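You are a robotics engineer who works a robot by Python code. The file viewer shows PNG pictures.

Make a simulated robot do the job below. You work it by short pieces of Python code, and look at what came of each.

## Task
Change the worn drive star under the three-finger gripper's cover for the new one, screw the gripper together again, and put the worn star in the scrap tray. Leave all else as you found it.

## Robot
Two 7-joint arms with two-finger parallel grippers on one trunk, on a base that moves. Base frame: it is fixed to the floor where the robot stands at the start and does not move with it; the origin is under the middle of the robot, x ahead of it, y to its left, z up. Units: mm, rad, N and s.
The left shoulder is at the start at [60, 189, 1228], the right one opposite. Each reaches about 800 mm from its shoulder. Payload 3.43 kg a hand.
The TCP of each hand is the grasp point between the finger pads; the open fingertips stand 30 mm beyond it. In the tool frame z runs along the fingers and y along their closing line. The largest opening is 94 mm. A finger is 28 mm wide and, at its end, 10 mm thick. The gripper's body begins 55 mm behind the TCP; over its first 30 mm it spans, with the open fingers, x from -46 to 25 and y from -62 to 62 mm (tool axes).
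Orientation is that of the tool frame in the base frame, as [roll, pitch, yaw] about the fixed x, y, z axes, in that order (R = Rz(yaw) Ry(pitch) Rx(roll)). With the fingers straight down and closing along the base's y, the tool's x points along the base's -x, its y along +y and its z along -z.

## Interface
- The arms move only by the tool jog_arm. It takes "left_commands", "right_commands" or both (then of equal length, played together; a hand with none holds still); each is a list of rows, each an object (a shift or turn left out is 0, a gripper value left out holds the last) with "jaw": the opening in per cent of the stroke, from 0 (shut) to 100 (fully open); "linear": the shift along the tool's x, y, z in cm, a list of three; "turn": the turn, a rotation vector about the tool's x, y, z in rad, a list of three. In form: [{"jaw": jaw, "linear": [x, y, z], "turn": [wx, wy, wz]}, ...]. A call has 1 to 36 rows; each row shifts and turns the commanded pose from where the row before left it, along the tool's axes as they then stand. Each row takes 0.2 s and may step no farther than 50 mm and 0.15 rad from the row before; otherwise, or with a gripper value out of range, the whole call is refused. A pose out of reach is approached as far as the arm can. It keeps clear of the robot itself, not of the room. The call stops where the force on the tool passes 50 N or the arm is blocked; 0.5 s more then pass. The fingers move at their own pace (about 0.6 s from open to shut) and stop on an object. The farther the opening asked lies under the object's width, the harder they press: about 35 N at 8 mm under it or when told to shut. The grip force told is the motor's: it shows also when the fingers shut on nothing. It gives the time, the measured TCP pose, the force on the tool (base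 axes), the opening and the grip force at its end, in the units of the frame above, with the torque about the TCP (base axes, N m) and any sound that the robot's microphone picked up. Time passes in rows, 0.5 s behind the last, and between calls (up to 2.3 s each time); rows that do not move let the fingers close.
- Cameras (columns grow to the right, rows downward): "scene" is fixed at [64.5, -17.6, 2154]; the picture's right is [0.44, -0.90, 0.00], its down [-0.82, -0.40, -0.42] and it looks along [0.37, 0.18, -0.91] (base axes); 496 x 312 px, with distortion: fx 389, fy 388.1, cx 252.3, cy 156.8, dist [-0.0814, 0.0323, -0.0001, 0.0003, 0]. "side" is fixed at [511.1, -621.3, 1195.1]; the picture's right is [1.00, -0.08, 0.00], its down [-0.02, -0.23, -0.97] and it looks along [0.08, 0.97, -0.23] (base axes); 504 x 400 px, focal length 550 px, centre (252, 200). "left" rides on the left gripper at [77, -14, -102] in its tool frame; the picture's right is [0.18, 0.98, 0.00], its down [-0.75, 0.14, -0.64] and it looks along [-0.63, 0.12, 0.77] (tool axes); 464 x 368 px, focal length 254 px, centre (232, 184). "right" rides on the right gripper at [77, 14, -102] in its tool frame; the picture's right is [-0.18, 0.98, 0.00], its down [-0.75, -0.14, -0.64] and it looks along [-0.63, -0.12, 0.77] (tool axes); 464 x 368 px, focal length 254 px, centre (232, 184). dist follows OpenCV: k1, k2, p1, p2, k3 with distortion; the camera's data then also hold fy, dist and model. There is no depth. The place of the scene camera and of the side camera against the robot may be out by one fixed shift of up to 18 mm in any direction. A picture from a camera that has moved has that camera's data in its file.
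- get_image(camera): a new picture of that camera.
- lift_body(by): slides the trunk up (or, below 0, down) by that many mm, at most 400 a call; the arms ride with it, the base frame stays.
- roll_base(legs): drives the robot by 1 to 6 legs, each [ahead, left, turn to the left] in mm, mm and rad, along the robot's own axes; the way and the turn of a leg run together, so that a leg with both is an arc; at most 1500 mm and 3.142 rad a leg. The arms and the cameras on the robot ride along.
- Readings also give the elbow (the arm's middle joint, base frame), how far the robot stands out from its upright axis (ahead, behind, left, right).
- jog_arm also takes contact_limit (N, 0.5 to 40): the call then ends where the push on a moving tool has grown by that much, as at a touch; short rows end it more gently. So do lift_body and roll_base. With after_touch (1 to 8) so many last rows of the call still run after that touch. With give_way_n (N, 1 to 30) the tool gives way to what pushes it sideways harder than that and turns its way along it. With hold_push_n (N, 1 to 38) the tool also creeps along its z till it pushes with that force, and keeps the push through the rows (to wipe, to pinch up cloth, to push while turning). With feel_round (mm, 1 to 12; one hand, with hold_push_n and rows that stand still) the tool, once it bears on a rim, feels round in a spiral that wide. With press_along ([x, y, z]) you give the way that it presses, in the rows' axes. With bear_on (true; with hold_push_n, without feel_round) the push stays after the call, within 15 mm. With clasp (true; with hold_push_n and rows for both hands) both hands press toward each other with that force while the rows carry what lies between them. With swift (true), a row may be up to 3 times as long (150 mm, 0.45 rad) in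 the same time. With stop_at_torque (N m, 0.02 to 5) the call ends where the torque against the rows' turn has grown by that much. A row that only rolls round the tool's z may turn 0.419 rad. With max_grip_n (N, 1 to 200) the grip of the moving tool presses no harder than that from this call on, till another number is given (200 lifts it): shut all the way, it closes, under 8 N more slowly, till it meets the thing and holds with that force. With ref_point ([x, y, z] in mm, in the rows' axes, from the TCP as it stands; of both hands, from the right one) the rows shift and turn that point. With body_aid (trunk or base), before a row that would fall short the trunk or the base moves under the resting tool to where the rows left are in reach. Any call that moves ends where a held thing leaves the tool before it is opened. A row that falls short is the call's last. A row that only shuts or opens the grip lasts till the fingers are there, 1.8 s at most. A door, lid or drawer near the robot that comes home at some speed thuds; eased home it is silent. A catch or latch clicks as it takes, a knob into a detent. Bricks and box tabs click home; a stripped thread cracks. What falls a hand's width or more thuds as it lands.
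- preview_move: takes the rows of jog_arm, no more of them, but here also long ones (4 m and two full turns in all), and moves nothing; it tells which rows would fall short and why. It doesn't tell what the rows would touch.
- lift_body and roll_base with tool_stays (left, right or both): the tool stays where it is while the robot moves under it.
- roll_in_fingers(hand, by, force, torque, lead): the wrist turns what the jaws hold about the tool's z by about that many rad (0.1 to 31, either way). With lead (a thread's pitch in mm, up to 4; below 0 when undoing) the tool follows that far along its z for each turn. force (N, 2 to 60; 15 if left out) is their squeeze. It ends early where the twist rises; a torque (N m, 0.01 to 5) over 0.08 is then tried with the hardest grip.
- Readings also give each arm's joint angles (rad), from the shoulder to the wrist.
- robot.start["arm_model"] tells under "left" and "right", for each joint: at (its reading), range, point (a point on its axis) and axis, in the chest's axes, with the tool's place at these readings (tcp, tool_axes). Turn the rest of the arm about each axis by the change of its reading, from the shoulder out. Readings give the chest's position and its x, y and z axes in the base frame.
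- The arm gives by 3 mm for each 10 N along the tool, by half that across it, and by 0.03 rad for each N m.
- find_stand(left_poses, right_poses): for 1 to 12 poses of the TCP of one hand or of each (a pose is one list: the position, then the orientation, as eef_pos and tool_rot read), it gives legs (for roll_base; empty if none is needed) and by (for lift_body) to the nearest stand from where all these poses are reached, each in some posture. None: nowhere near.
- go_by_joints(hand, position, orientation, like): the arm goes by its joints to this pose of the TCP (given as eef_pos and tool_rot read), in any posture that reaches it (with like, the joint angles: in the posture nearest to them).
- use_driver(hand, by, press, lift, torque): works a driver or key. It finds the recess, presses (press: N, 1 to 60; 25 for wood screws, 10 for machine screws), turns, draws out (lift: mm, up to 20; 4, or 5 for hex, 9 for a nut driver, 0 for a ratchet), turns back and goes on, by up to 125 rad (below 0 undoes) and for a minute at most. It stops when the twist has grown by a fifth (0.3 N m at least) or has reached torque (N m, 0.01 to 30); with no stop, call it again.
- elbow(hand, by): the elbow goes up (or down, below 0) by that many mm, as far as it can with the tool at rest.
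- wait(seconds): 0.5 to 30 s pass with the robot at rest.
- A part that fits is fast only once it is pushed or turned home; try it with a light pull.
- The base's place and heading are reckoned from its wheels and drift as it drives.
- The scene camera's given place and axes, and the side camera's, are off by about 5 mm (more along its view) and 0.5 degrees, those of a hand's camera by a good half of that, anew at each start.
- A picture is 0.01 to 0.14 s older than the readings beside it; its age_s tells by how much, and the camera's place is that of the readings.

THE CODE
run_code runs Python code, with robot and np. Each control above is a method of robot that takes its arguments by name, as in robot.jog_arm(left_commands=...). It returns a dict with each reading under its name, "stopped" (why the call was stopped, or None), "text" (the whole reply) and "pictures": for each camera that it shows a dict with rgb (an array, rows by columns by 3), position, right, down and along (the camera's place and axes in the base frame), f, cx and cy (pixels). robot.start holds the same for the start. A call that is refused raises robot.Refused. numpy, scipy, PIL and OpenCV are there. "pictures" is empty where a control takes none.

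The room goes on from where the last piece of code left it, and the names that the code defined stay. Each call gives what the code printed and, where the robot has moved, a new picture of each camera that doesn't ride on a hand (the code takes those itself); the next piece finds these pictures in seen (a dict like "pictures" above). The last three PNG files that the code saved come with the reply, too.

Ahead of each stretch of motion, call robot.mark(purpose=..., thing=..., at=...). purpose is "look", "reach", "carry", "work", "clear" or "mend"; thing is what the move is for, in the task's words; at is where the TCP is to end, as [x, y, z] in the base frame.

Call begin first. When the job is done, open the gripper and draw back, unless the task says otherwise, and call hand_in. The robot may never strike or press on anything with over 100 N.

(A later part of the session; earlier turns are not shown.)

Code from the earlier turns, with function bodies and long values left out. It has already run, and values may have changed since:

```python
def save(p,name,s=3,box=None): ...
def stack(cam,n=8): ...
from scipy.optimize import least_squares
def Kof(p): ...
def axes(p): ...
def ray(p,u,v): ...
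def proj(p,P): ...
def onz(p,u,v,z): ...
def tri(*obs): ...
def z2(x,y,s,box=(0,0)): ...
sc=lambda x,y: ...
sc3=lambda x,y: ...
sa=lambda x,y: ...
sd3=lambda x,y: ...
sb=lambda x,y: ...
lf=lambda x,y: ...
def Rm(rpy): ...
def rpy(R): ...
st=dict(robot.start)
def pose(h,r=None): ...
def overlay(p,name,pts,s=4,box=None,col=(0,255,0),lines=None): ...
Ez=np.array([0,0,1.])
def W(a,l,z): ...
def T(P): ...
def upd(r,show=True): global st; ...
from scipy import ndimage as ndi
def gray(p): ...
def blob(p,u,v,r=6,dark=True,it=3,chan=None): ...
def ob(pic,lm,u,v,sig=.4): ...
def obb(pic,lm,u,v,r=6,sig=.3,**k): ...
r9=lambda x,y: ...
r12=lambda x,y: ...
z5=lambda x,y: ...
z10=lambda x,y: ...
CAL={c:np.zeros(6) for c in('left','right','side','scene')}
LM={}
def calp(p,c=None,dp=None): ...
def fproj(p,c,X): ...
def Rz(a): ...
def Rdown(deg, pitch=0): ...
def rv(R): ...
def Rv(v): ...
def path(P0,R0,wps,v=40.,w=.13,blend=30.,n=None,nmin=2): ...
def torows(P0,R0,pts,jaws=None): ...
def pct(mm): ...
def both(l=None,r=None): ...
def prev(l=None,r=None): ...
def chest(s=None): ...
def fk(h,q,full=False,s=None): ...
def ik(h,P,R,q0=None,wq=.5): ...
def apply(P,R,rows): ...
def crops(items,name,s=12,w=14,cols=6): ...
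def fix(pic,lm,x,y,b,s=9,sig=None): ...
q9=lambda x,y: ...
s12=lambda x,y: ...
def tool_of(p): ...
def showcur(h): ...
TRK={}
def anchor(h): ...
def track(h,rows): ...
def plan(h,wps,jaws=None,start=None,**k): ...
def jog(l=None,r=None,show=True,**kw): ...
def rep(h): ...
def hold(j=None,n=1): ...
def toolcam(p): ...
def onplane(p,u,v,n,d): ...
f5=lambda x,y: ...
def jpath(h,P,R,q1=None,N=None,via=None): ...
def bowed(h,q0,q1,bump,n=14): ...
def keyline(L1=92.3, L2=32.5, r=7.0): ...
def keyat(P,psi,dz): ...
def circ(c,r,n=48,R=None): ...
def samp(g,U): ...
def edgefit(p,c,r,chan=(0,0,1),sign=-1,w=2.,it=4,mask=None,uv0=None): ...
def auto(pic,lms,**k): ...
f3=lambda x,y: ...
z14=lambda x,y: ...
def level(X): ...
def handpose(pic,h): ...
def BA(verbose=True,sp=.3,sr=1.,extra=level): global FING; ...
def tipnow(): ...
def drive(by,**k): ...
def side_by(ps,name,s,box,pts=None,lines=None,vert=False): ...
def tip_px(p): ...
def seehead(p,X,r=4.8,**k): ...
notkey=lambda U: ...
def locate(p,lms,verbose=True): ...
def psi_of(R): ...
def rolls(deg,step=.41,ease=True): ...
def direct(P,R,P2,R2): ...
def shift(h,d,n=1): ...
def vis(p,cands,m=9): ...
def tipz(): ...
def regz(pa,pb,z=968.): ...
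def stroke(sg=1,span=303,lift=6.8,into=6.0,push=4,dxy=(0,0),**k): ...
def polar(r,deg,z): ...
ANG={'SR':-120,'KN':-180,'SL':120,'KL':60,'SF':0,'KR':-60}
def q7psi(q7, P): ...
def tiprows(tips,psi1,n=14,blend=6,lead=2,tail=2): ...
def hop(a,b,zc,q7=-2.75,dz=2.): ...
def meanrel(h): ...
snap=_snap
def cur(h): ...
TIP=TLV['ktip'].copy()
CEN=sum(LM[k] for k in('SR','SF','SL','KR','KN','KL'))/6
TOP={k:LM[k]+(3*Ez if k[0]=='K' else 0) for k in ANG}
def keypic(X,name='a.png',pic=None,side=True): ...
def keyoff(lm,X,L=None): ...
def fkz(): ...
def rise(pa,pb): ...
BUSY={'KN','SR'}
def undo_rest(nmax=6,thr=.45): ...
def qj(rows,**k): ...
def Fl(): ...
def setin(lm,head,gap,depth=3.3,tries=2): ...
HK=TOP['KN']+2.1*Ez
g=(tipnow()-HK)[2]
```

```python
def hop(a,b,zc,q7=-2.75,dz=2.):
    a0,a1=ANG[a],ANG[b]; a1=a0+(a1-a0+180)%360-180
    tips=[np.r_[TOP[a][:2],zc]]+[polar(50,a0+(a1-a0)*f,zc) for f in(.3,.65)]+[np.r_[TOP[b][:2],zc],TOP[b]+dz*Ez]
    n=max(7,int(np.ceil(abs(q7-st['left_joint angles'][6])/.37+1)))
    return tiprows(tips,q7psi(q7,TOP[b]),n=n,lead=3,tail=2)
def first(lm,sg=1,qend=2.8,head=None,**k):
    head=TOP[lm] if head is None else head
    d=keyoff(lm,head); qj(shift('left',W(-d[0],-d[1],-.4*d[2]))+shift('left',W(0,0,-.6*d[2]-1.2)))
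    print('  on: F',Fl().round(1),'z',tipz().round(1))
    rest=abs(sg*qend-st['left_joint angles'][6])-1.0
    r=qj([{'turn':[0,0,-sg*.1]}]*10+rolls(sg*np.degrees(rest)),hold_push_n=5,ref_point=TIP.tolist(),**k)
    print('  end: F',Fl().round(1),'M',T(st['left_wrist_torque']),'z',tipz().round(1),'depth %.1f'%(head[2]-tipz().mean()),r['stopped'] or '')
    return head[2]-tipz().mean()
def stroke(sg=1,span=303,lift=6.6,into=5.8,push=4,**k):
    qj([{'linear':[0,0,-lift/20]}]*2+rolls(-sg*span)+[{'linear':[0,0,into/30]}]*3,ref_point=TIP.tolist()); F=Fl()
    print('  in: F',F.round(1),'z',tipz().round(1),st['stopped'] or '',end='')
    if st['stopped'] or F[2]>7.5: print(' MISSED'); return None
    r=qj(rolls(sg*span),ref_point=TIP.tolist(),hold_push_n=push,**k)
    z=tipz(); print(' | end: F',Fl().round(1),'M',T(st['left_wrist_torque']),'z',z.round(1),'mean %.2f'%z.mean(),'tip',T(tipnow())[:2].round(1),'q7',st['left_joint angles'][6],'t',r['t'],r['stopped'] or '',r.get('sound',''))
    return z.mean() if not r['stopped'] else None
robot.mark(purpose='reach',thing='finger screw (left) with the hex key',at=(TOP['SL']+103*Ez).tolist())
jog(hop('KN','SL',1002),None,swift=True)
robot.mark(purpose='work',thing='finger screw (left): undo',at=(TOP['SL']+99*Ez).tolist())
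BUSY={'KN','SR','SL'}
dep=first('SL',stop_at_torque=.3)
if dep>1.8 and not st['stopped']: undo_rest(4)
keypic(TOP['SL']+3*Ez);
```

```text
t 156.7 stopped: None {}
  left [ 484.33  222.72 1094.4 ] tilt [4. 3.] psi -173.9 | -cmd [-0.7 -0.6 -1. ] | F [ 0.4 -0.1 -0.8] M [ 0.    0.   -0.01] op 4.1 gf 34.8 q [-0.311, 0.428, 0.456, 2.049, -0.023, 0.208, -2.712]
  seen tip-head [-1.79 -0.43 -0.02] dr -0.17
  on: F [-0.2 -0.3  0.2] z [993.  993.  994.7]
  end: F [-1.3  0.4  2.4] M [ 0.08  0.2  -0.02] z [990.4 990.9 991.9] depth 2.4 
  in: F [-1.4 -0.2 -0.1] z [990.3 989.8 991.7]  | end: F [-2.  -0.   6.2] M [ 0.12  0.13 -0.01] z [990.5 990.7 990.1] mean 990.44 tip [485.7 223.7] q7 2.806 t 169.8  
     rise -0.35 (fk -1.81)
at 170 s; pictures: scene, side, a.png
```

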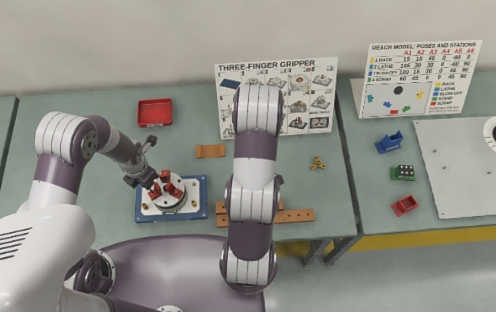

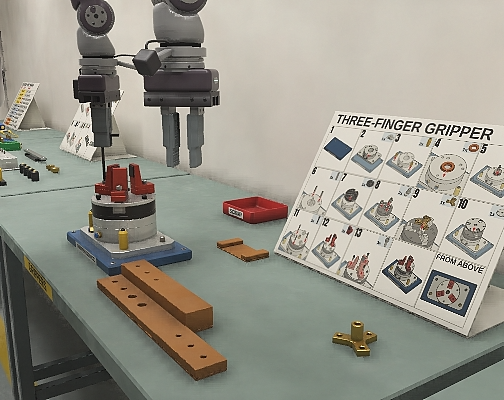

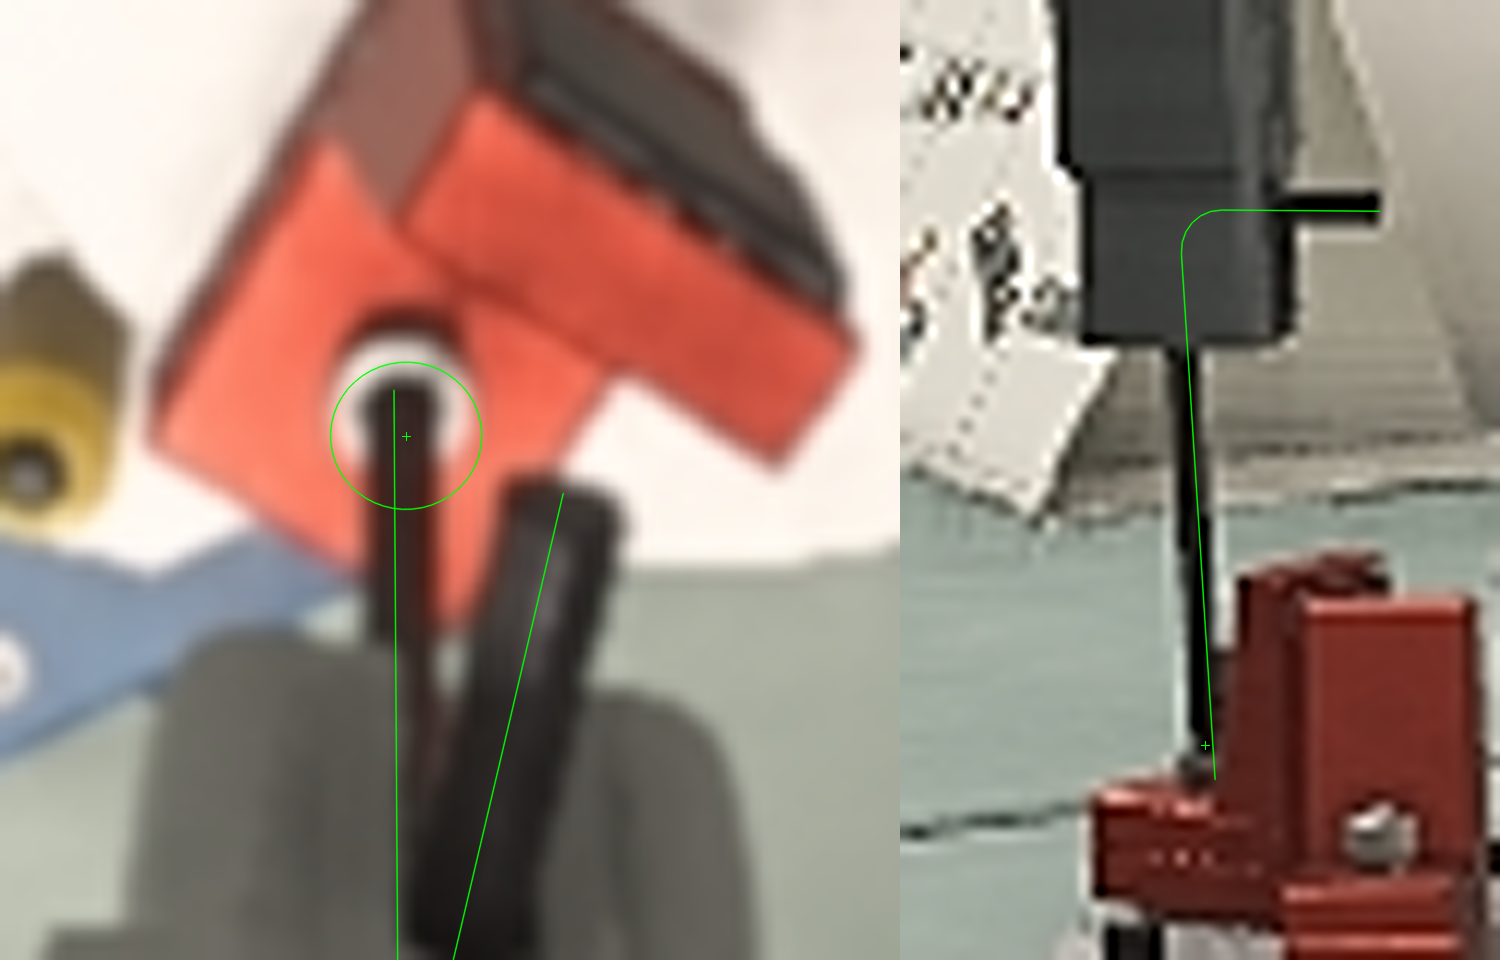

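```python
def strokes(n,sg=1,**k):
    for i in range(n):
        if stroke(sg,lift=7.2,into=6.6 if sg>0 else 7.2,**k) is None: return False
    return True
strokes(3); keypic(TOP['SL']+4*Ez);
```

```text
in: F [-0.6  1.5 13.7] z [993.1 993.2 995.3]  MISSED
at 174 s; pictures: scene, side, a.png
```

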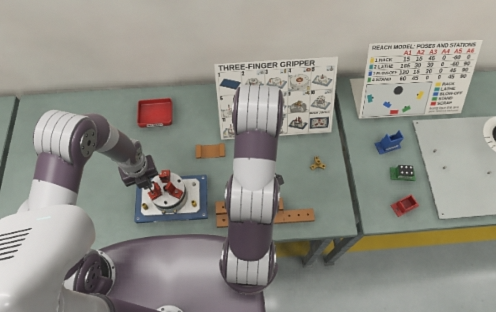

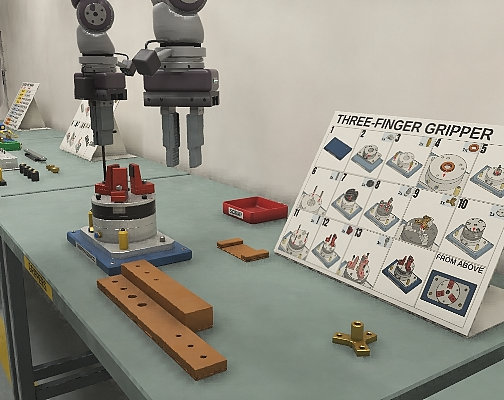

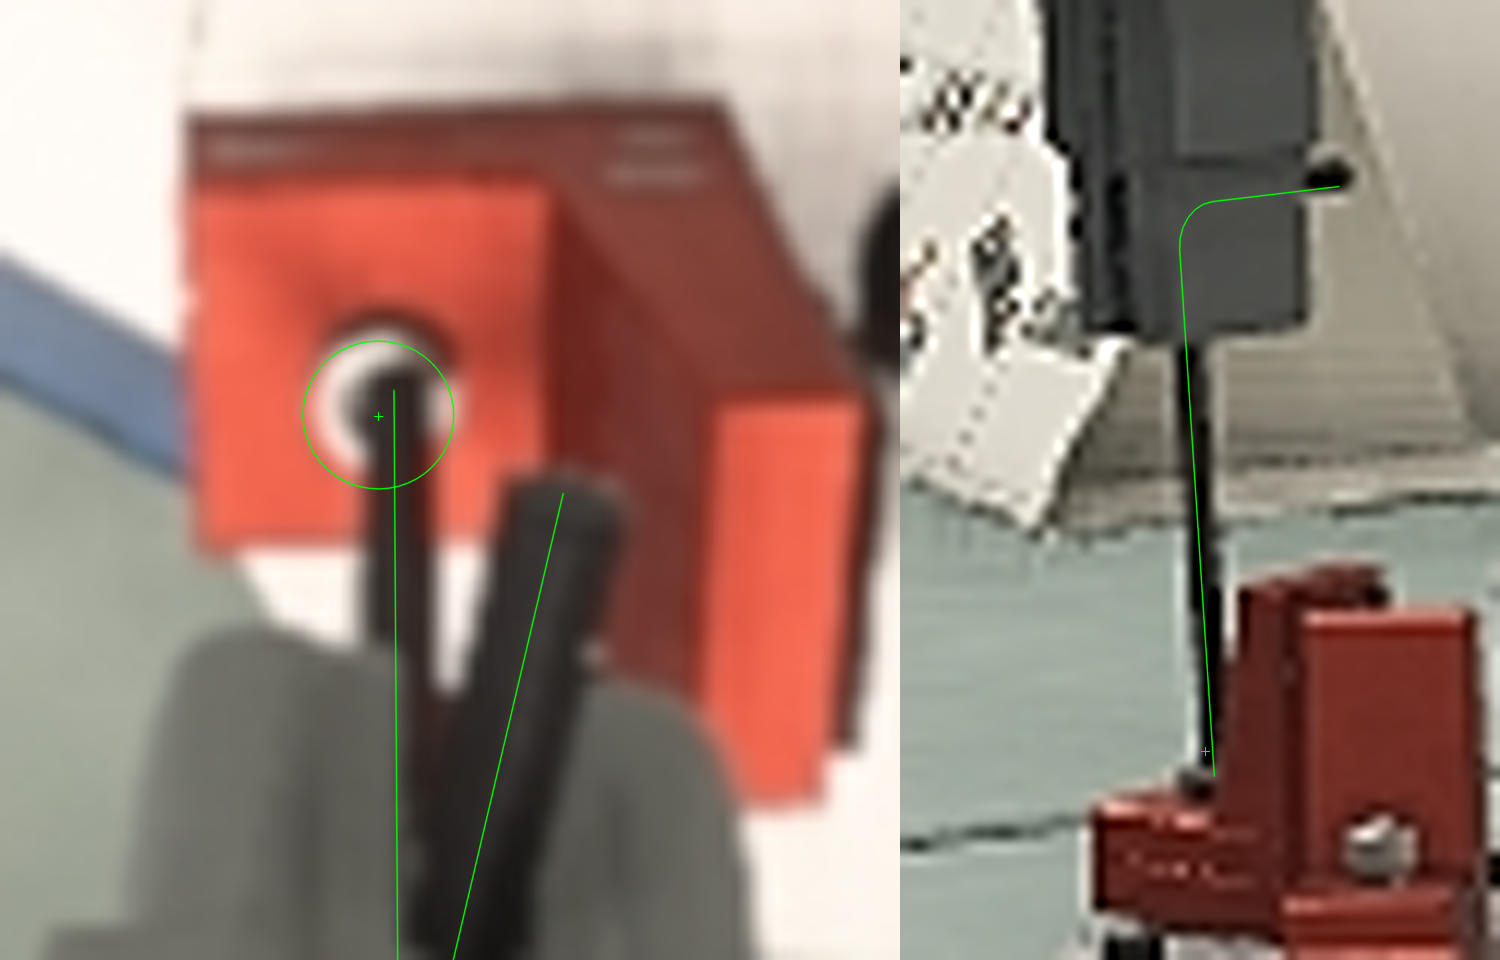

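```python
def Fside():
    F=Fl(); M=T(st['left_wrist_torque']); return .3*F[:2]+.7*np.array([-M[1],M[0]])/.101
def reseat(lm,up=4.3):
    head=np.r_[TOP[lm][:2],tipnow()[2]+.7]; d=keyoff(lm,head)
    qj([{'linear':[0,0,-up/10]}]+shift('left',W(-d[0],-d[1],0))+[{'linear':[0,0,up/20]}]*2)
    print('  reseat: F',Fl().round(1),'z',tipz().round(1)); return Fl()[2]<7.5
def turn(sg=1,span=303,push=4,**k):
    r=qj(rolls(sg*span),ref_point=TIP.tolist(),hold_push_n=push,**k)
    z=tipz(); print(' | end: F',Fl().round(1),'side',Fside().round(1),'Mz',T(st['left_wrist_torque'])[2],'z',z.round(1),'mean %.2f'%z[:2].mean(),'tip',T(tipnow())[:2].round(1),'q7',st['left_joint angles'][6],'t',r['t'],r['stopped'] or '',r.get('sound',''))
    return not r['stopped']
def stroke(lm,sg=1,span=303,lift=7.2,into=6.4,**k):
    c=np.clip(.35*Fside(),-.9,.9); R=TRK['left']['cmd'][1]
    qj([{'linear':[0,0,-lift/20]},{'linear':(R.T@W(c[0],c[1],lift/2)/10).tolist()}]+rolls(-sg*span)+[{'linear':[0,0,into/30]}]*3,ref_point=TIP.tolist()); F=Fl()
    print('  in: F',F.round(1),'side',Fside().round(1),'z',tipz().round(1),st['stopped'] or '',end='')
    if st['stopped']: return False
    if F[2]>7.5:
        print(' MISSED')
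        if not reseat(lm): return False
    return turn(sg,span,**k)
def strokes(lm,n,**k):
    for i in range(n):
        if not stroke(lm,**k): return False
    return True
if reseat('SL'): turn(); strokes('SL',2)
keypic(TOP['SL']+4*Ez);
```

```text
seen tip-head [ 1.02  0.11 -0.7 ] dr 0.15
  reseat: F [-0.   0.6  1.1] z [989.1 989.  990.9]
 | end: F [-0.4  0.7  6.6] side [-0.5  1. ] Mz 0.0 z [989.8 989.8 991.6] mean 989.81 tip [485.2 224.1] q7 2.82 t 178.3  
  in: F [0.4 0.5 2.7] side [-0.4  0.3] z [992.1 991.4 991.5]  | end: F [-1.2  1.1  3. ] side [-1.   0.9] Mz 0.04 z [991.1 991.5 992.2] mean 991.30 tip [485.1 224.5] q7 2.806 t 185.8  
  in: F [-0.3 -0.3  0.2] side [-0.6  0.1] z [992.4 992.1 992.6]  | end: F [0.1 0.8 5.7] side [-0.4  0.7] Mz 0.01 z [992.4 992.4 993.1] mean 992.43 tip [484.6 223.7] q7 2.812 t 193.4
at 193 s; pictures: scene, side, a.png
```

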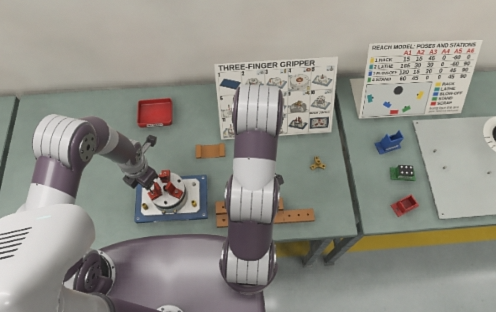

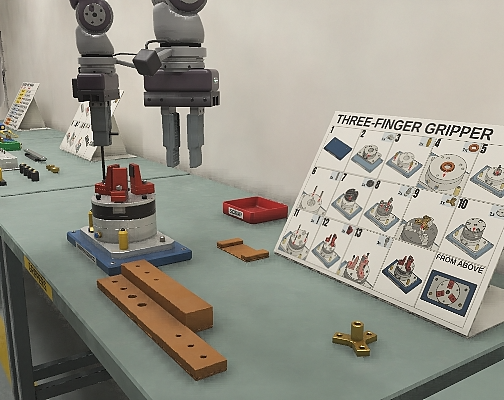

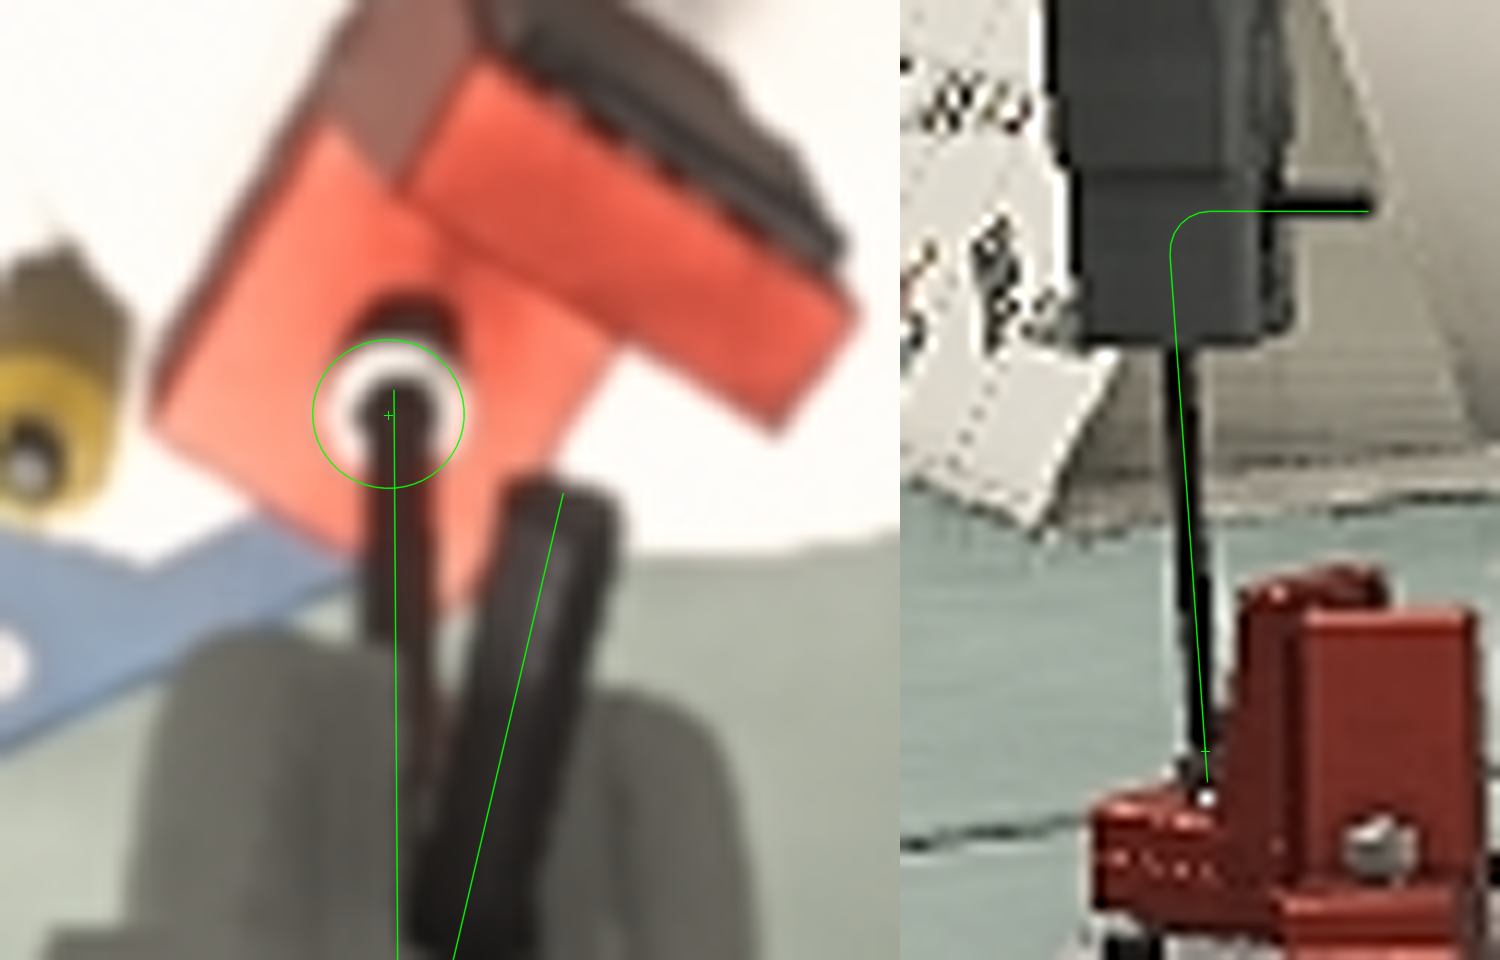

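```python
pa=snap('left',n=3); strokes('SL',1); pb=keypic(TOP['SL']+4*Ez); print(rise(pa,pb))
```

```text
in: F [-0.7  1.9  1. ] side [-0.5  1.2] z [993.3 993.5 993.4]  | end: F [0.3 0.3 4.6] side [-0.2  0.7] Mz 0.0 z [994.  993.6 993.7] mean 993.82 tip [485.5 224.9] q7 2.82 t 200.8  
0.5189599192317473
at 201 s; pictures: scene, side, a.png
```

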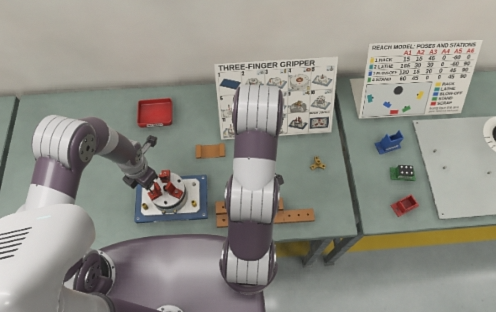

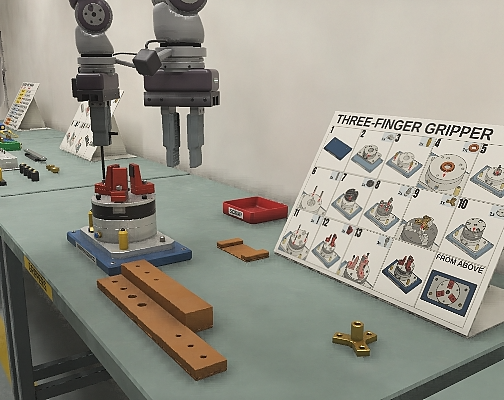

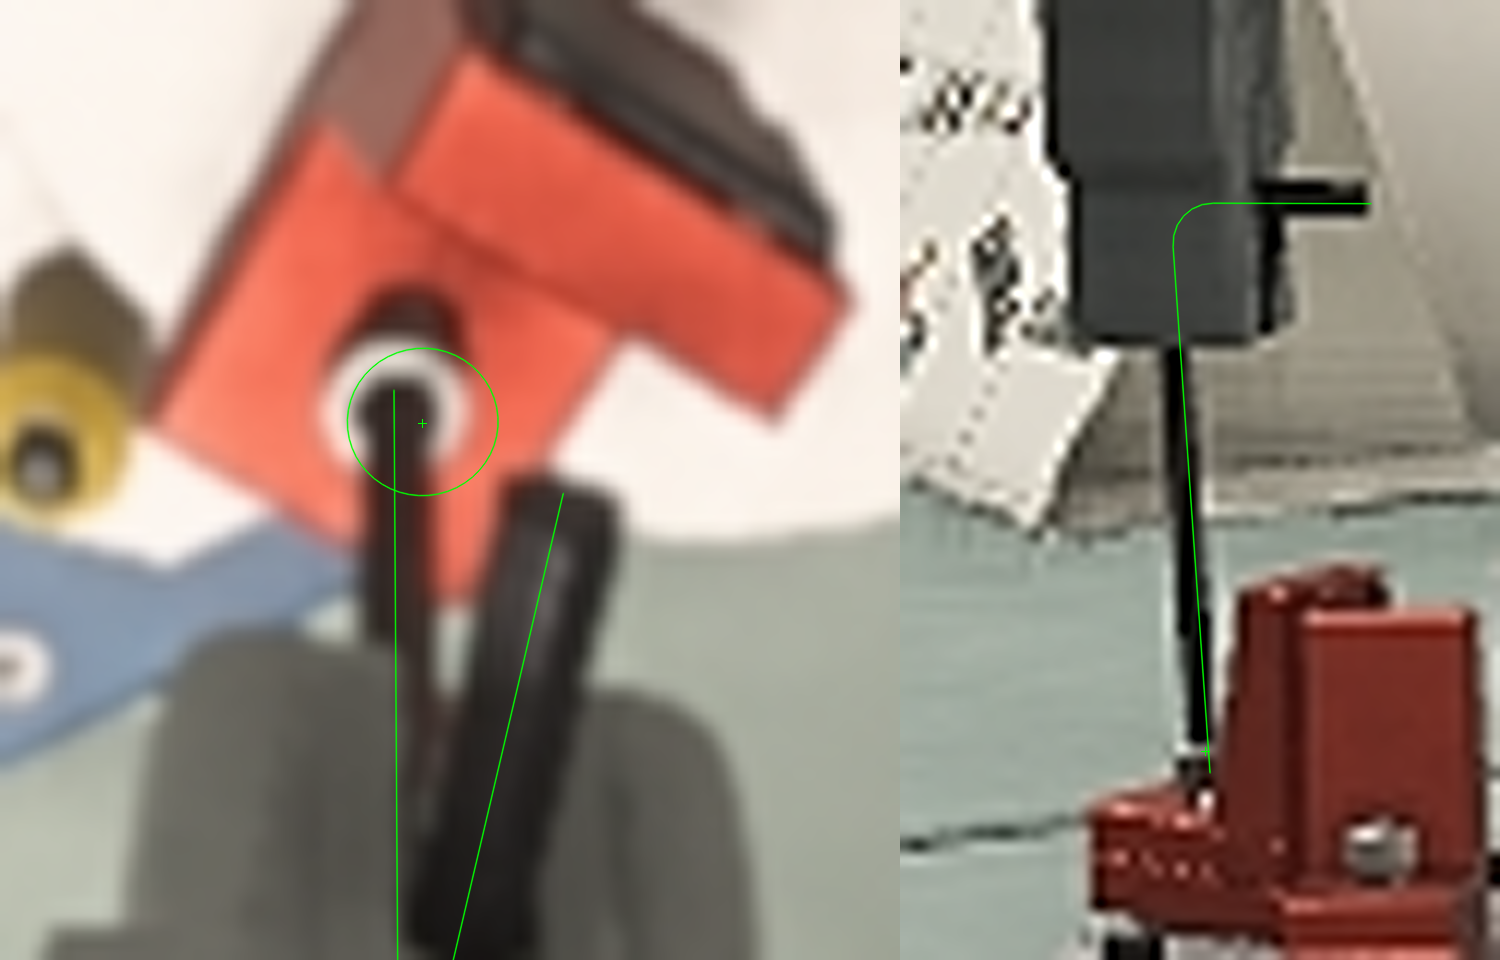

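```python
def first(lm,sg=1,qend=2.8,head=None,**k):
    head=TOP[lm] if head is None else head
    d=keyoff(lm,head); qj(shift('left',W(-.85*d[0],-.85*d[1],-.35*d[2]))+shift('left',W(0,0,-.65*d[2]-2.6),2))
    print('  on: F',Fl().round(1),'side',Fside().round(1),'z',tipz().round(1))
    qj([{'turn':[0,0,-sg*.1]}]*10,hold_push_n=6,ref_point=TIP.tolist(),**k); dep=head[2]-tipz()[:2].mean()
    print('  slow: F',Fl().round(1),'side',Fside().round(1),'Mz',T(st['left_wrist_torque'])[2],'z',tipz().round(1),'depth %.1f'%dep,st['stopped'] or '')
    if dep<2.3 or st['stopped']: return False
    return turn(sg,np.degrees(abs(sg*qend-st['left_joint angles'][6])),**k)
robot.mark(purpose='reach',thing='cover screw (far left) with the hex key',at=(TOP['KL']+103*Ez).tolist())
jog(hop('SL','KL',1004,dz=2.5),None,swift=True)
robot.mark(purpose='work',thing='cover screw (far left): undo',at=(TOP['KL']+99*Ez).tolist())
BUSY={'KN','SR','SL','KL'}
ok=first('KL',stop_at_torque=.3)
def strokes(lm,n,sg=1,**k):
    pa=snap('left',n=3)
    for i in range(n):
        if not stroke(lm,sg,**k): return False
        pb=snap('left',n=3); print('      rise %.2f'%rise(pa,pb)); pa=pb
    return True
if ok: strokes('KL',3)
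keypic(TOP['KL']+3*Ez);
```

```text
t 205.6 stopped: None {}
  left [ 531.52  226.92 1073.99] tilt [-1.  0.] psi -171.1 | -cmd [-0.4 -0.5 -1.7] | F [0.1 0.5 0.1] M [-0.01  0.02  0.  ] op 4.1 gf 35.5 q [-0.258, 0.431, 0.672, 1.7, 0.0, 0.339, -2.738]
  seen tip-head [-1.51 -1.15 -0.8 ] dr -0.10
  on: F [0.1 1.3 0.7] side [0.1 1.1] z [971.8 971.4 974.3]
  slow: F [-0.4 -0.2 -0.8] side [-0.6  0.1] Mz -0.01 z [969.2 969.2 971.3] depth 4.7 
 | end: F [-0.1  1.9  2. ] side [-0.2  1.4] Mz 0.0 z [968.1 968.6 971.2] mean 968.36 tip [531.  228.6] q7 2.841 t 212.0  
  in: F [-0.2  0.1  2.2] side [-0.3  0.6] z [969.3 969.4 971. ]  | end: F [ 0.2 -0.4  4.6] side [ 0.5 -0.4] Mz -0.04 z [970.4 970.4 971.8] mean 970.43 tip [532.  228.4] q7 2.81 t 219.6  
      rise 0.89
  in: F [-2.2 -1.4  4. ] side [-1.8 -0.7] z [969.8 969.7 972. ]  | end: F [-0.2  0.4  5.1] side [-0.7 -0.1] Mz -0.03 z [971.  971.3 973.2] mean 971.16 tip [531.2 228.6] q7 2.8 t 227.0  
      rise 0.69
  in: F [-1.7 -0.9 14.1] side [-1.5 -0.7] z [974.5 974.6 976.1]  MISSED
  seen tip-head [ 1.34  0.   -0.7 ] dr -0.23
  reseat: F [ 1.5 -1.1  1.8] z [971.  971.2 973.9]
 | end: F [ 1.1 -0.4  4.8] side [ 0.9 -0.4] Mz 0.0 z [972.6 972.6 974.2] mean 972.63 tip [530.7 228.9] q7 2.806 t 235.4  
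      rise 0.87
at 235 s; pictures: scene, side, a.png
```

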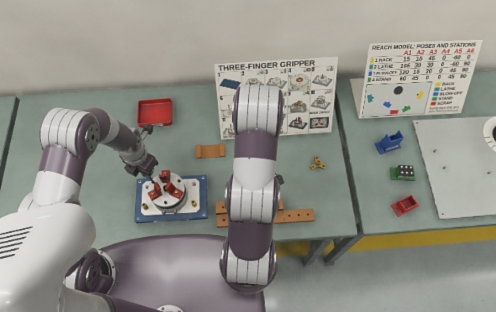

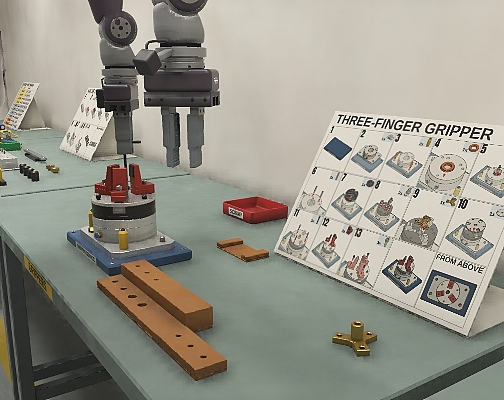

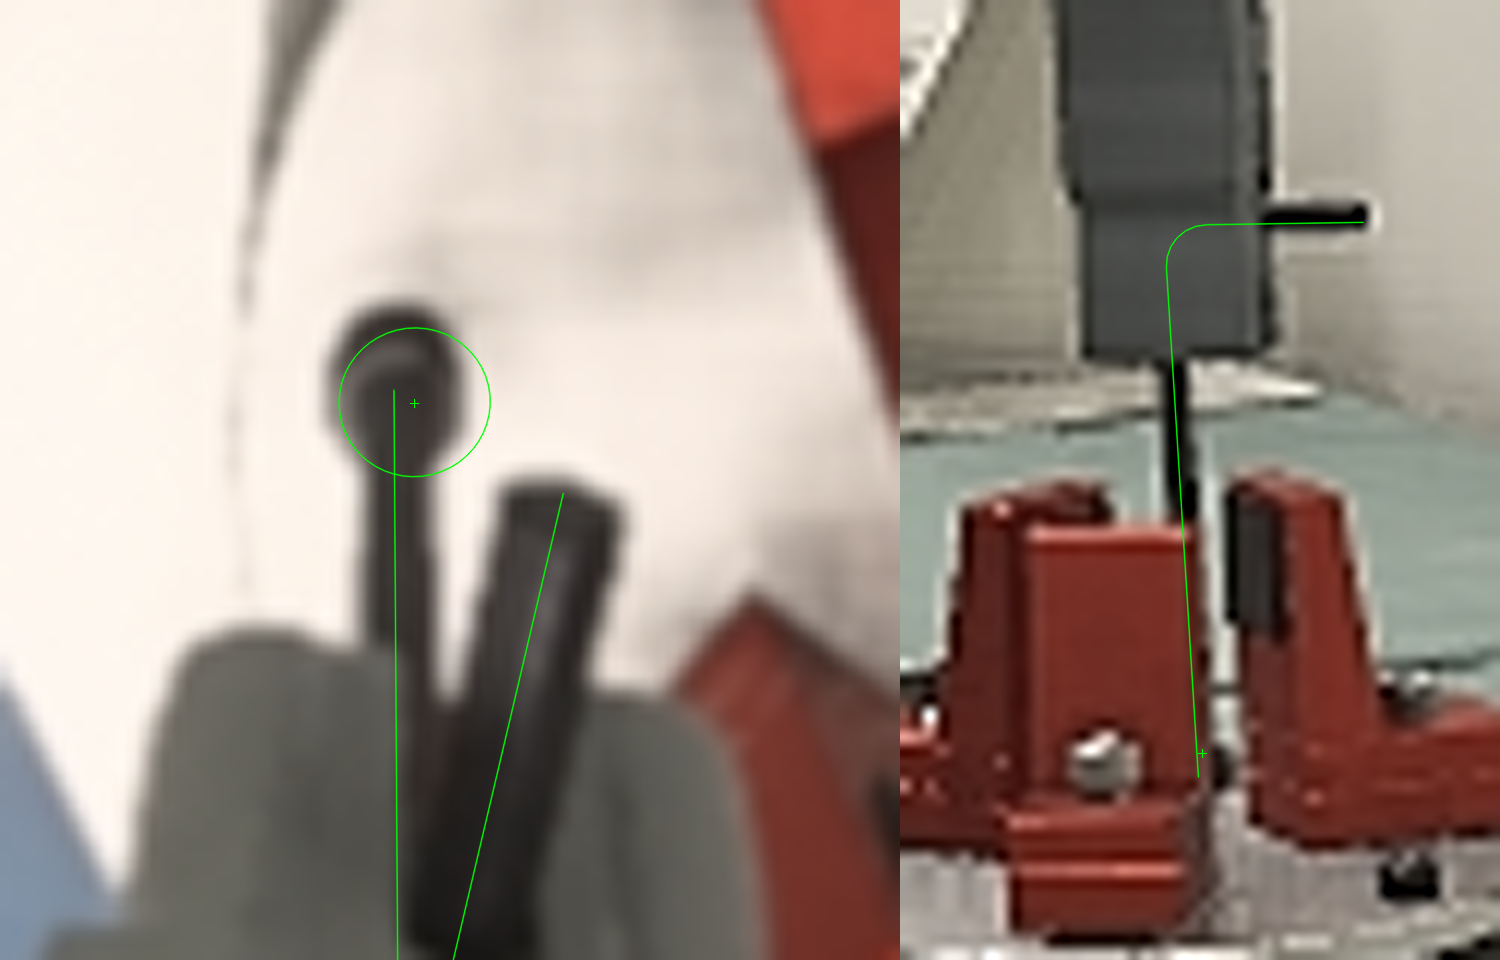

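```python
FIN={}
def stroke(lm,sg=1,span=303,lift=7.2,into=6.4,**k):
    f=Fside(); f=.75*FIN[lm]+.25*f if lm in FIN else f+np.array([-.7,-.4])
    c=np.clip(.35*f,-.8,.8); R=TRK['left']['cmd'][1]
    qj([{'linear':[0,0,-lift/20]},{'linear':(R.T@W(c[0],c[1],lift/2)/10).tolist()}]+rolls(-sg*span)+[{'linear':[0,0,into/30]}]*3,ref_point=TIP.tolist()); F=Fl()
    print('  in: F',F.round(1),'side',Fside().round(1),'z',tipz().round(1),st['stopped'] or '',end='')
    if st['stopped']: return False
    if F[2]>7.5:
        print(' MISSED')
        if not reseat(lm): return False
    FIN[lm]=Fside()
    return turn(sg,span,**k)
FIN['KL']=np.array([0.,-.5])
strokes('KL',1); keypic(TOP['KL']+4*Ez);
```

```text
in: F [ 0.7 -0.8  0.7] side [ 0.3 -0.6] z [972.6 972.5 974.3]  | end: F [-0.1 -0.2  4.8] side [-0.2 -0. ] Mz -0.01 z [971.9 971.8 973.1] mean 971.88 tip [531.6 229.1] q7 2.815 t 242.9  
      rise 0.80
at 243 s; pictures: scene, side, a.png
```

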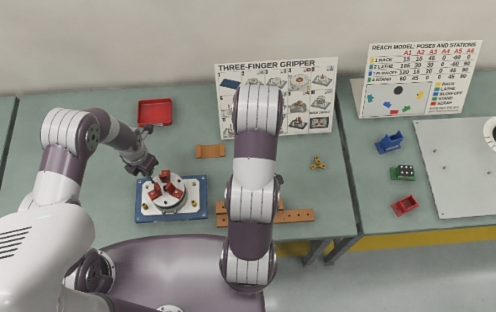

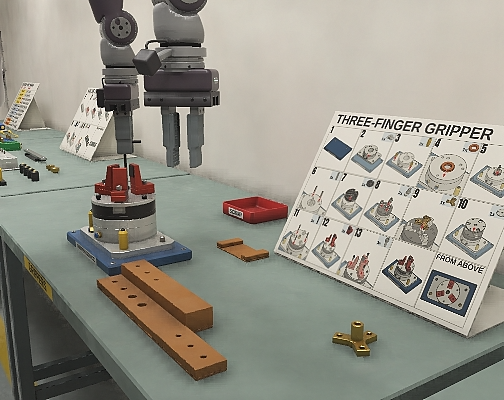

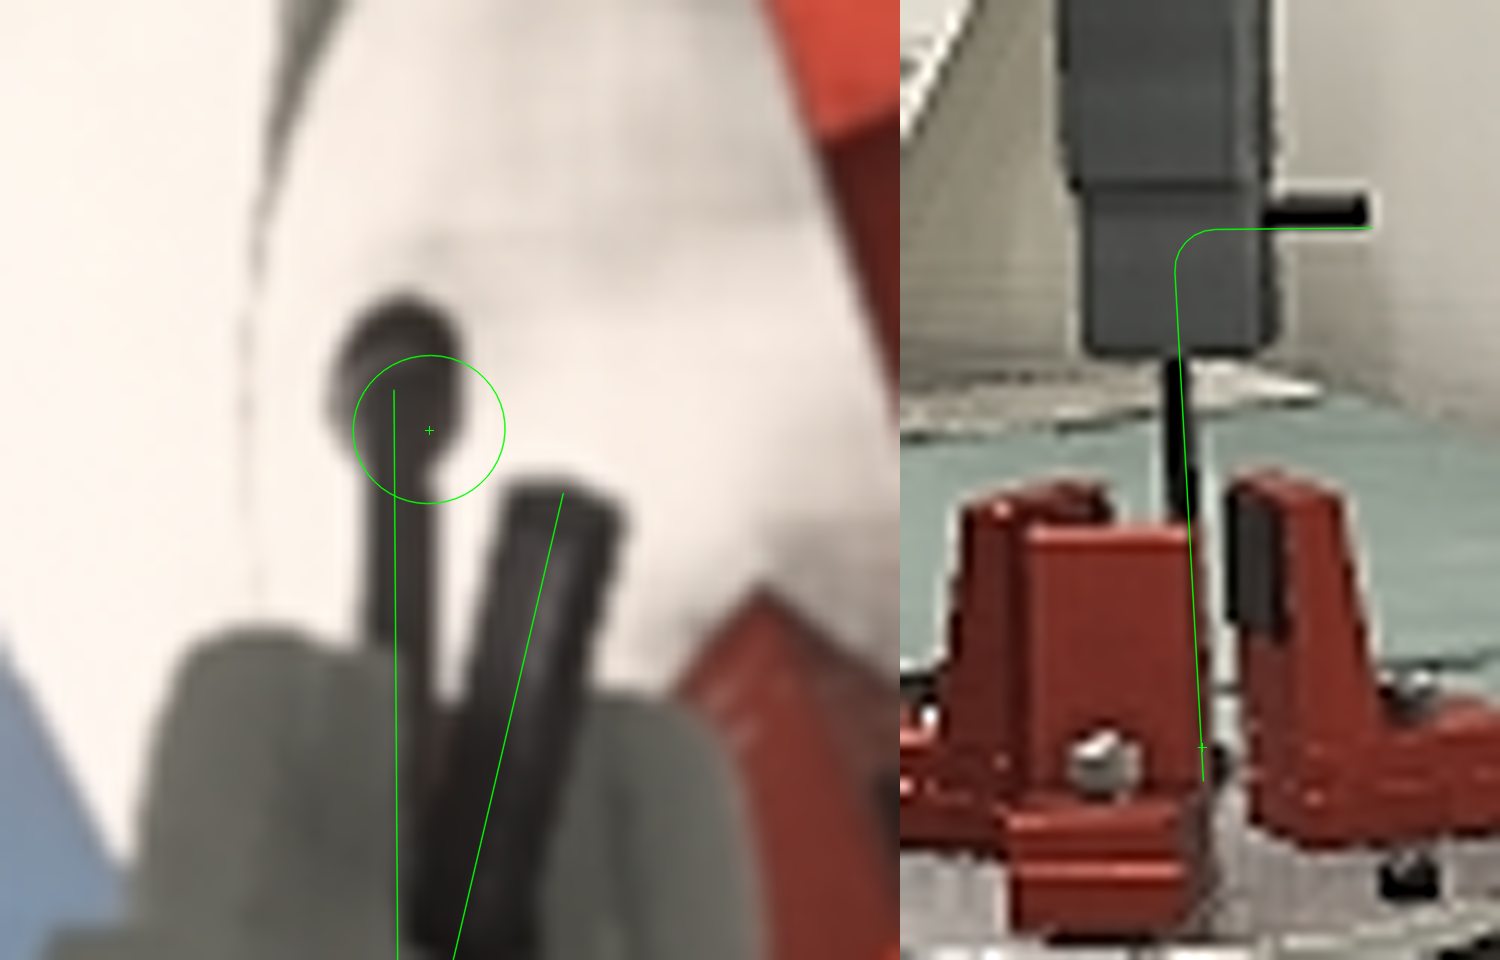

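```python
strokes('KL',1); keypic(TOP['KL']+4*Ez);
```

```text
in: F [-0.4  0.9  0.5] side [-0.4  0.4] z [971.9 972.2 974.1]  | end: F [-0.4  0.6  4.4] side [-0.6  0.6] Mz -0.02 z [971.9 971.9 973. ] mean 971.91 tip [531.7 228.7] q7 2.805 t 250.3  
      rise -0.01
at 250 s; pictures: scene, side, a.png
```

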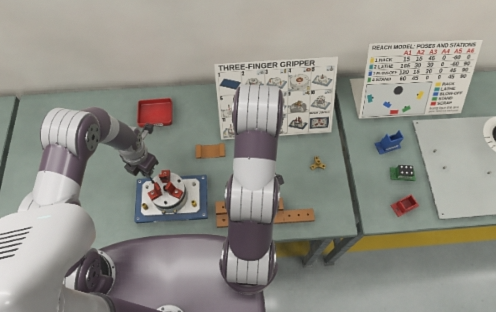

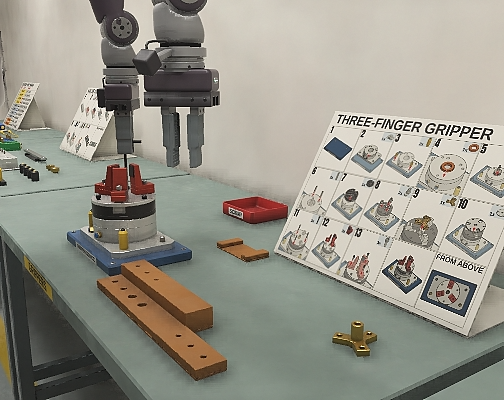

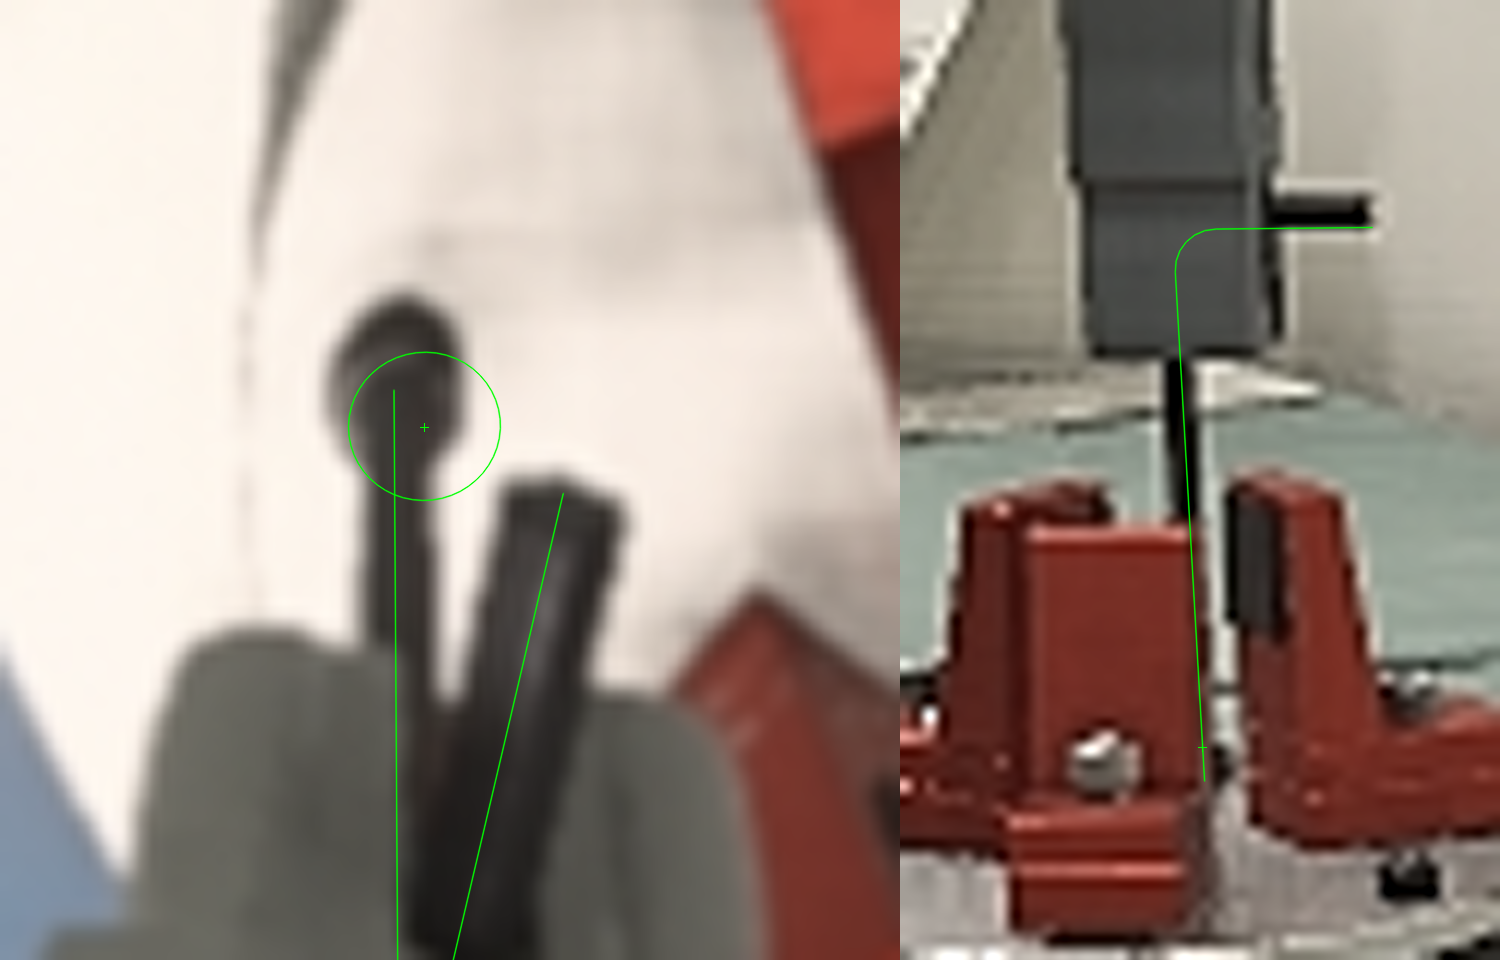

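```python
robot.mark(purpose='reach',thing='finger screw (far) with the hex key',at=(TOP['SF']+103*Ez).tolist())
jog(hop('KL','SF',1002,dz=3),None,swift=True)
robot.mark(purpose='work',thing='finger screw (far): undo',at=(TOP['SF']+99*Ez).tolist())
BUSY={'KN','SR','SL','KL','SF'}
ok=first('SF',stop_at_torque=.3)
if ok: strokes('SF',4)
keypic(TOP['SF']+4*Ez);
```

```text
t 254.9 stopped: None {}
  left [ 551.56  184.3  1097.43] tilt [-1.  4.] psi -177.1 | -cmd [-0.4 -0.5  0. ] | F [-0.2  0.3  0.4] M [0.02 0.01 0.02] op 4.1 gf 35.6 q [-0.356, 0.473, 0.565, 1.644, -0.009, 0.459, -2.735]
  seen tip-head [-2.14 -1.04  3.06] dr -0.10
  on: F [ 0.  -0.4  3.2] side [-0.4 -0. ] z [991.  990.9 992.7]
  slow: F [-1.3 -0.5  4.6] side [-1.2 -0.5] Mz -0.02 z [989.1 989.1 990.2] depth 4.3 
 | end: F [0.6 0.9 5.1] side [0.4 1.1] Mz -0.05 z [988.8 988.7 991.4] mean 988.79 tip [552.2 185.9] q7 2.834 t 261.4  
  in: F [0.2 1.3 2.1] side [0.2 1.3] z [989.5 989.1 991.6]  | end: F [ 0.7 -0.   3. ] side [ 0.6 -0.2] Mz -0.01 z [991.1 990.8 991.5] mean 990.98 tip [551.5 185.5] q7 2.817 t 268.8  
      rise 0.84
  in: F [ 0.   0.1 -0.4] side [0.  0.4] z [989.7 990.3 992.4]  | end: F [-0.1  1.   4.4] side [-0.2  1.5] Mz -0.03 z [991.7 991.  992.9] mean 991.37 tip [552.9 185.9] q7 2.836 t 276.2  
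      rise 0.59
  in: F [-1.  -0.4  2.1] side [-0.6 -0.4] z [990.6 991.  992.2]  | end: F [-0.   1.4  2.2] side [-0.2  1.4] Mz 0.04 z [991.3 991.3 993.2] mean 991.34 tip [552.  186.3] q7 2.822 t 283.6  
      rise 0.81
  in: F [0.  0.9 2.4] side [-0.1  1. ] z [991.4 992.2 993.6]  | end: F [-0.1  1.7  2.3] side [-0.5  1.3] Mz -0.01 z [992.2 992.7 994.3] mean 992.47 tip [551.3 185.7] q7 2.834 t 291.1  
      rise 0.60
at 291 s; pictures: scene, side, a.png
```

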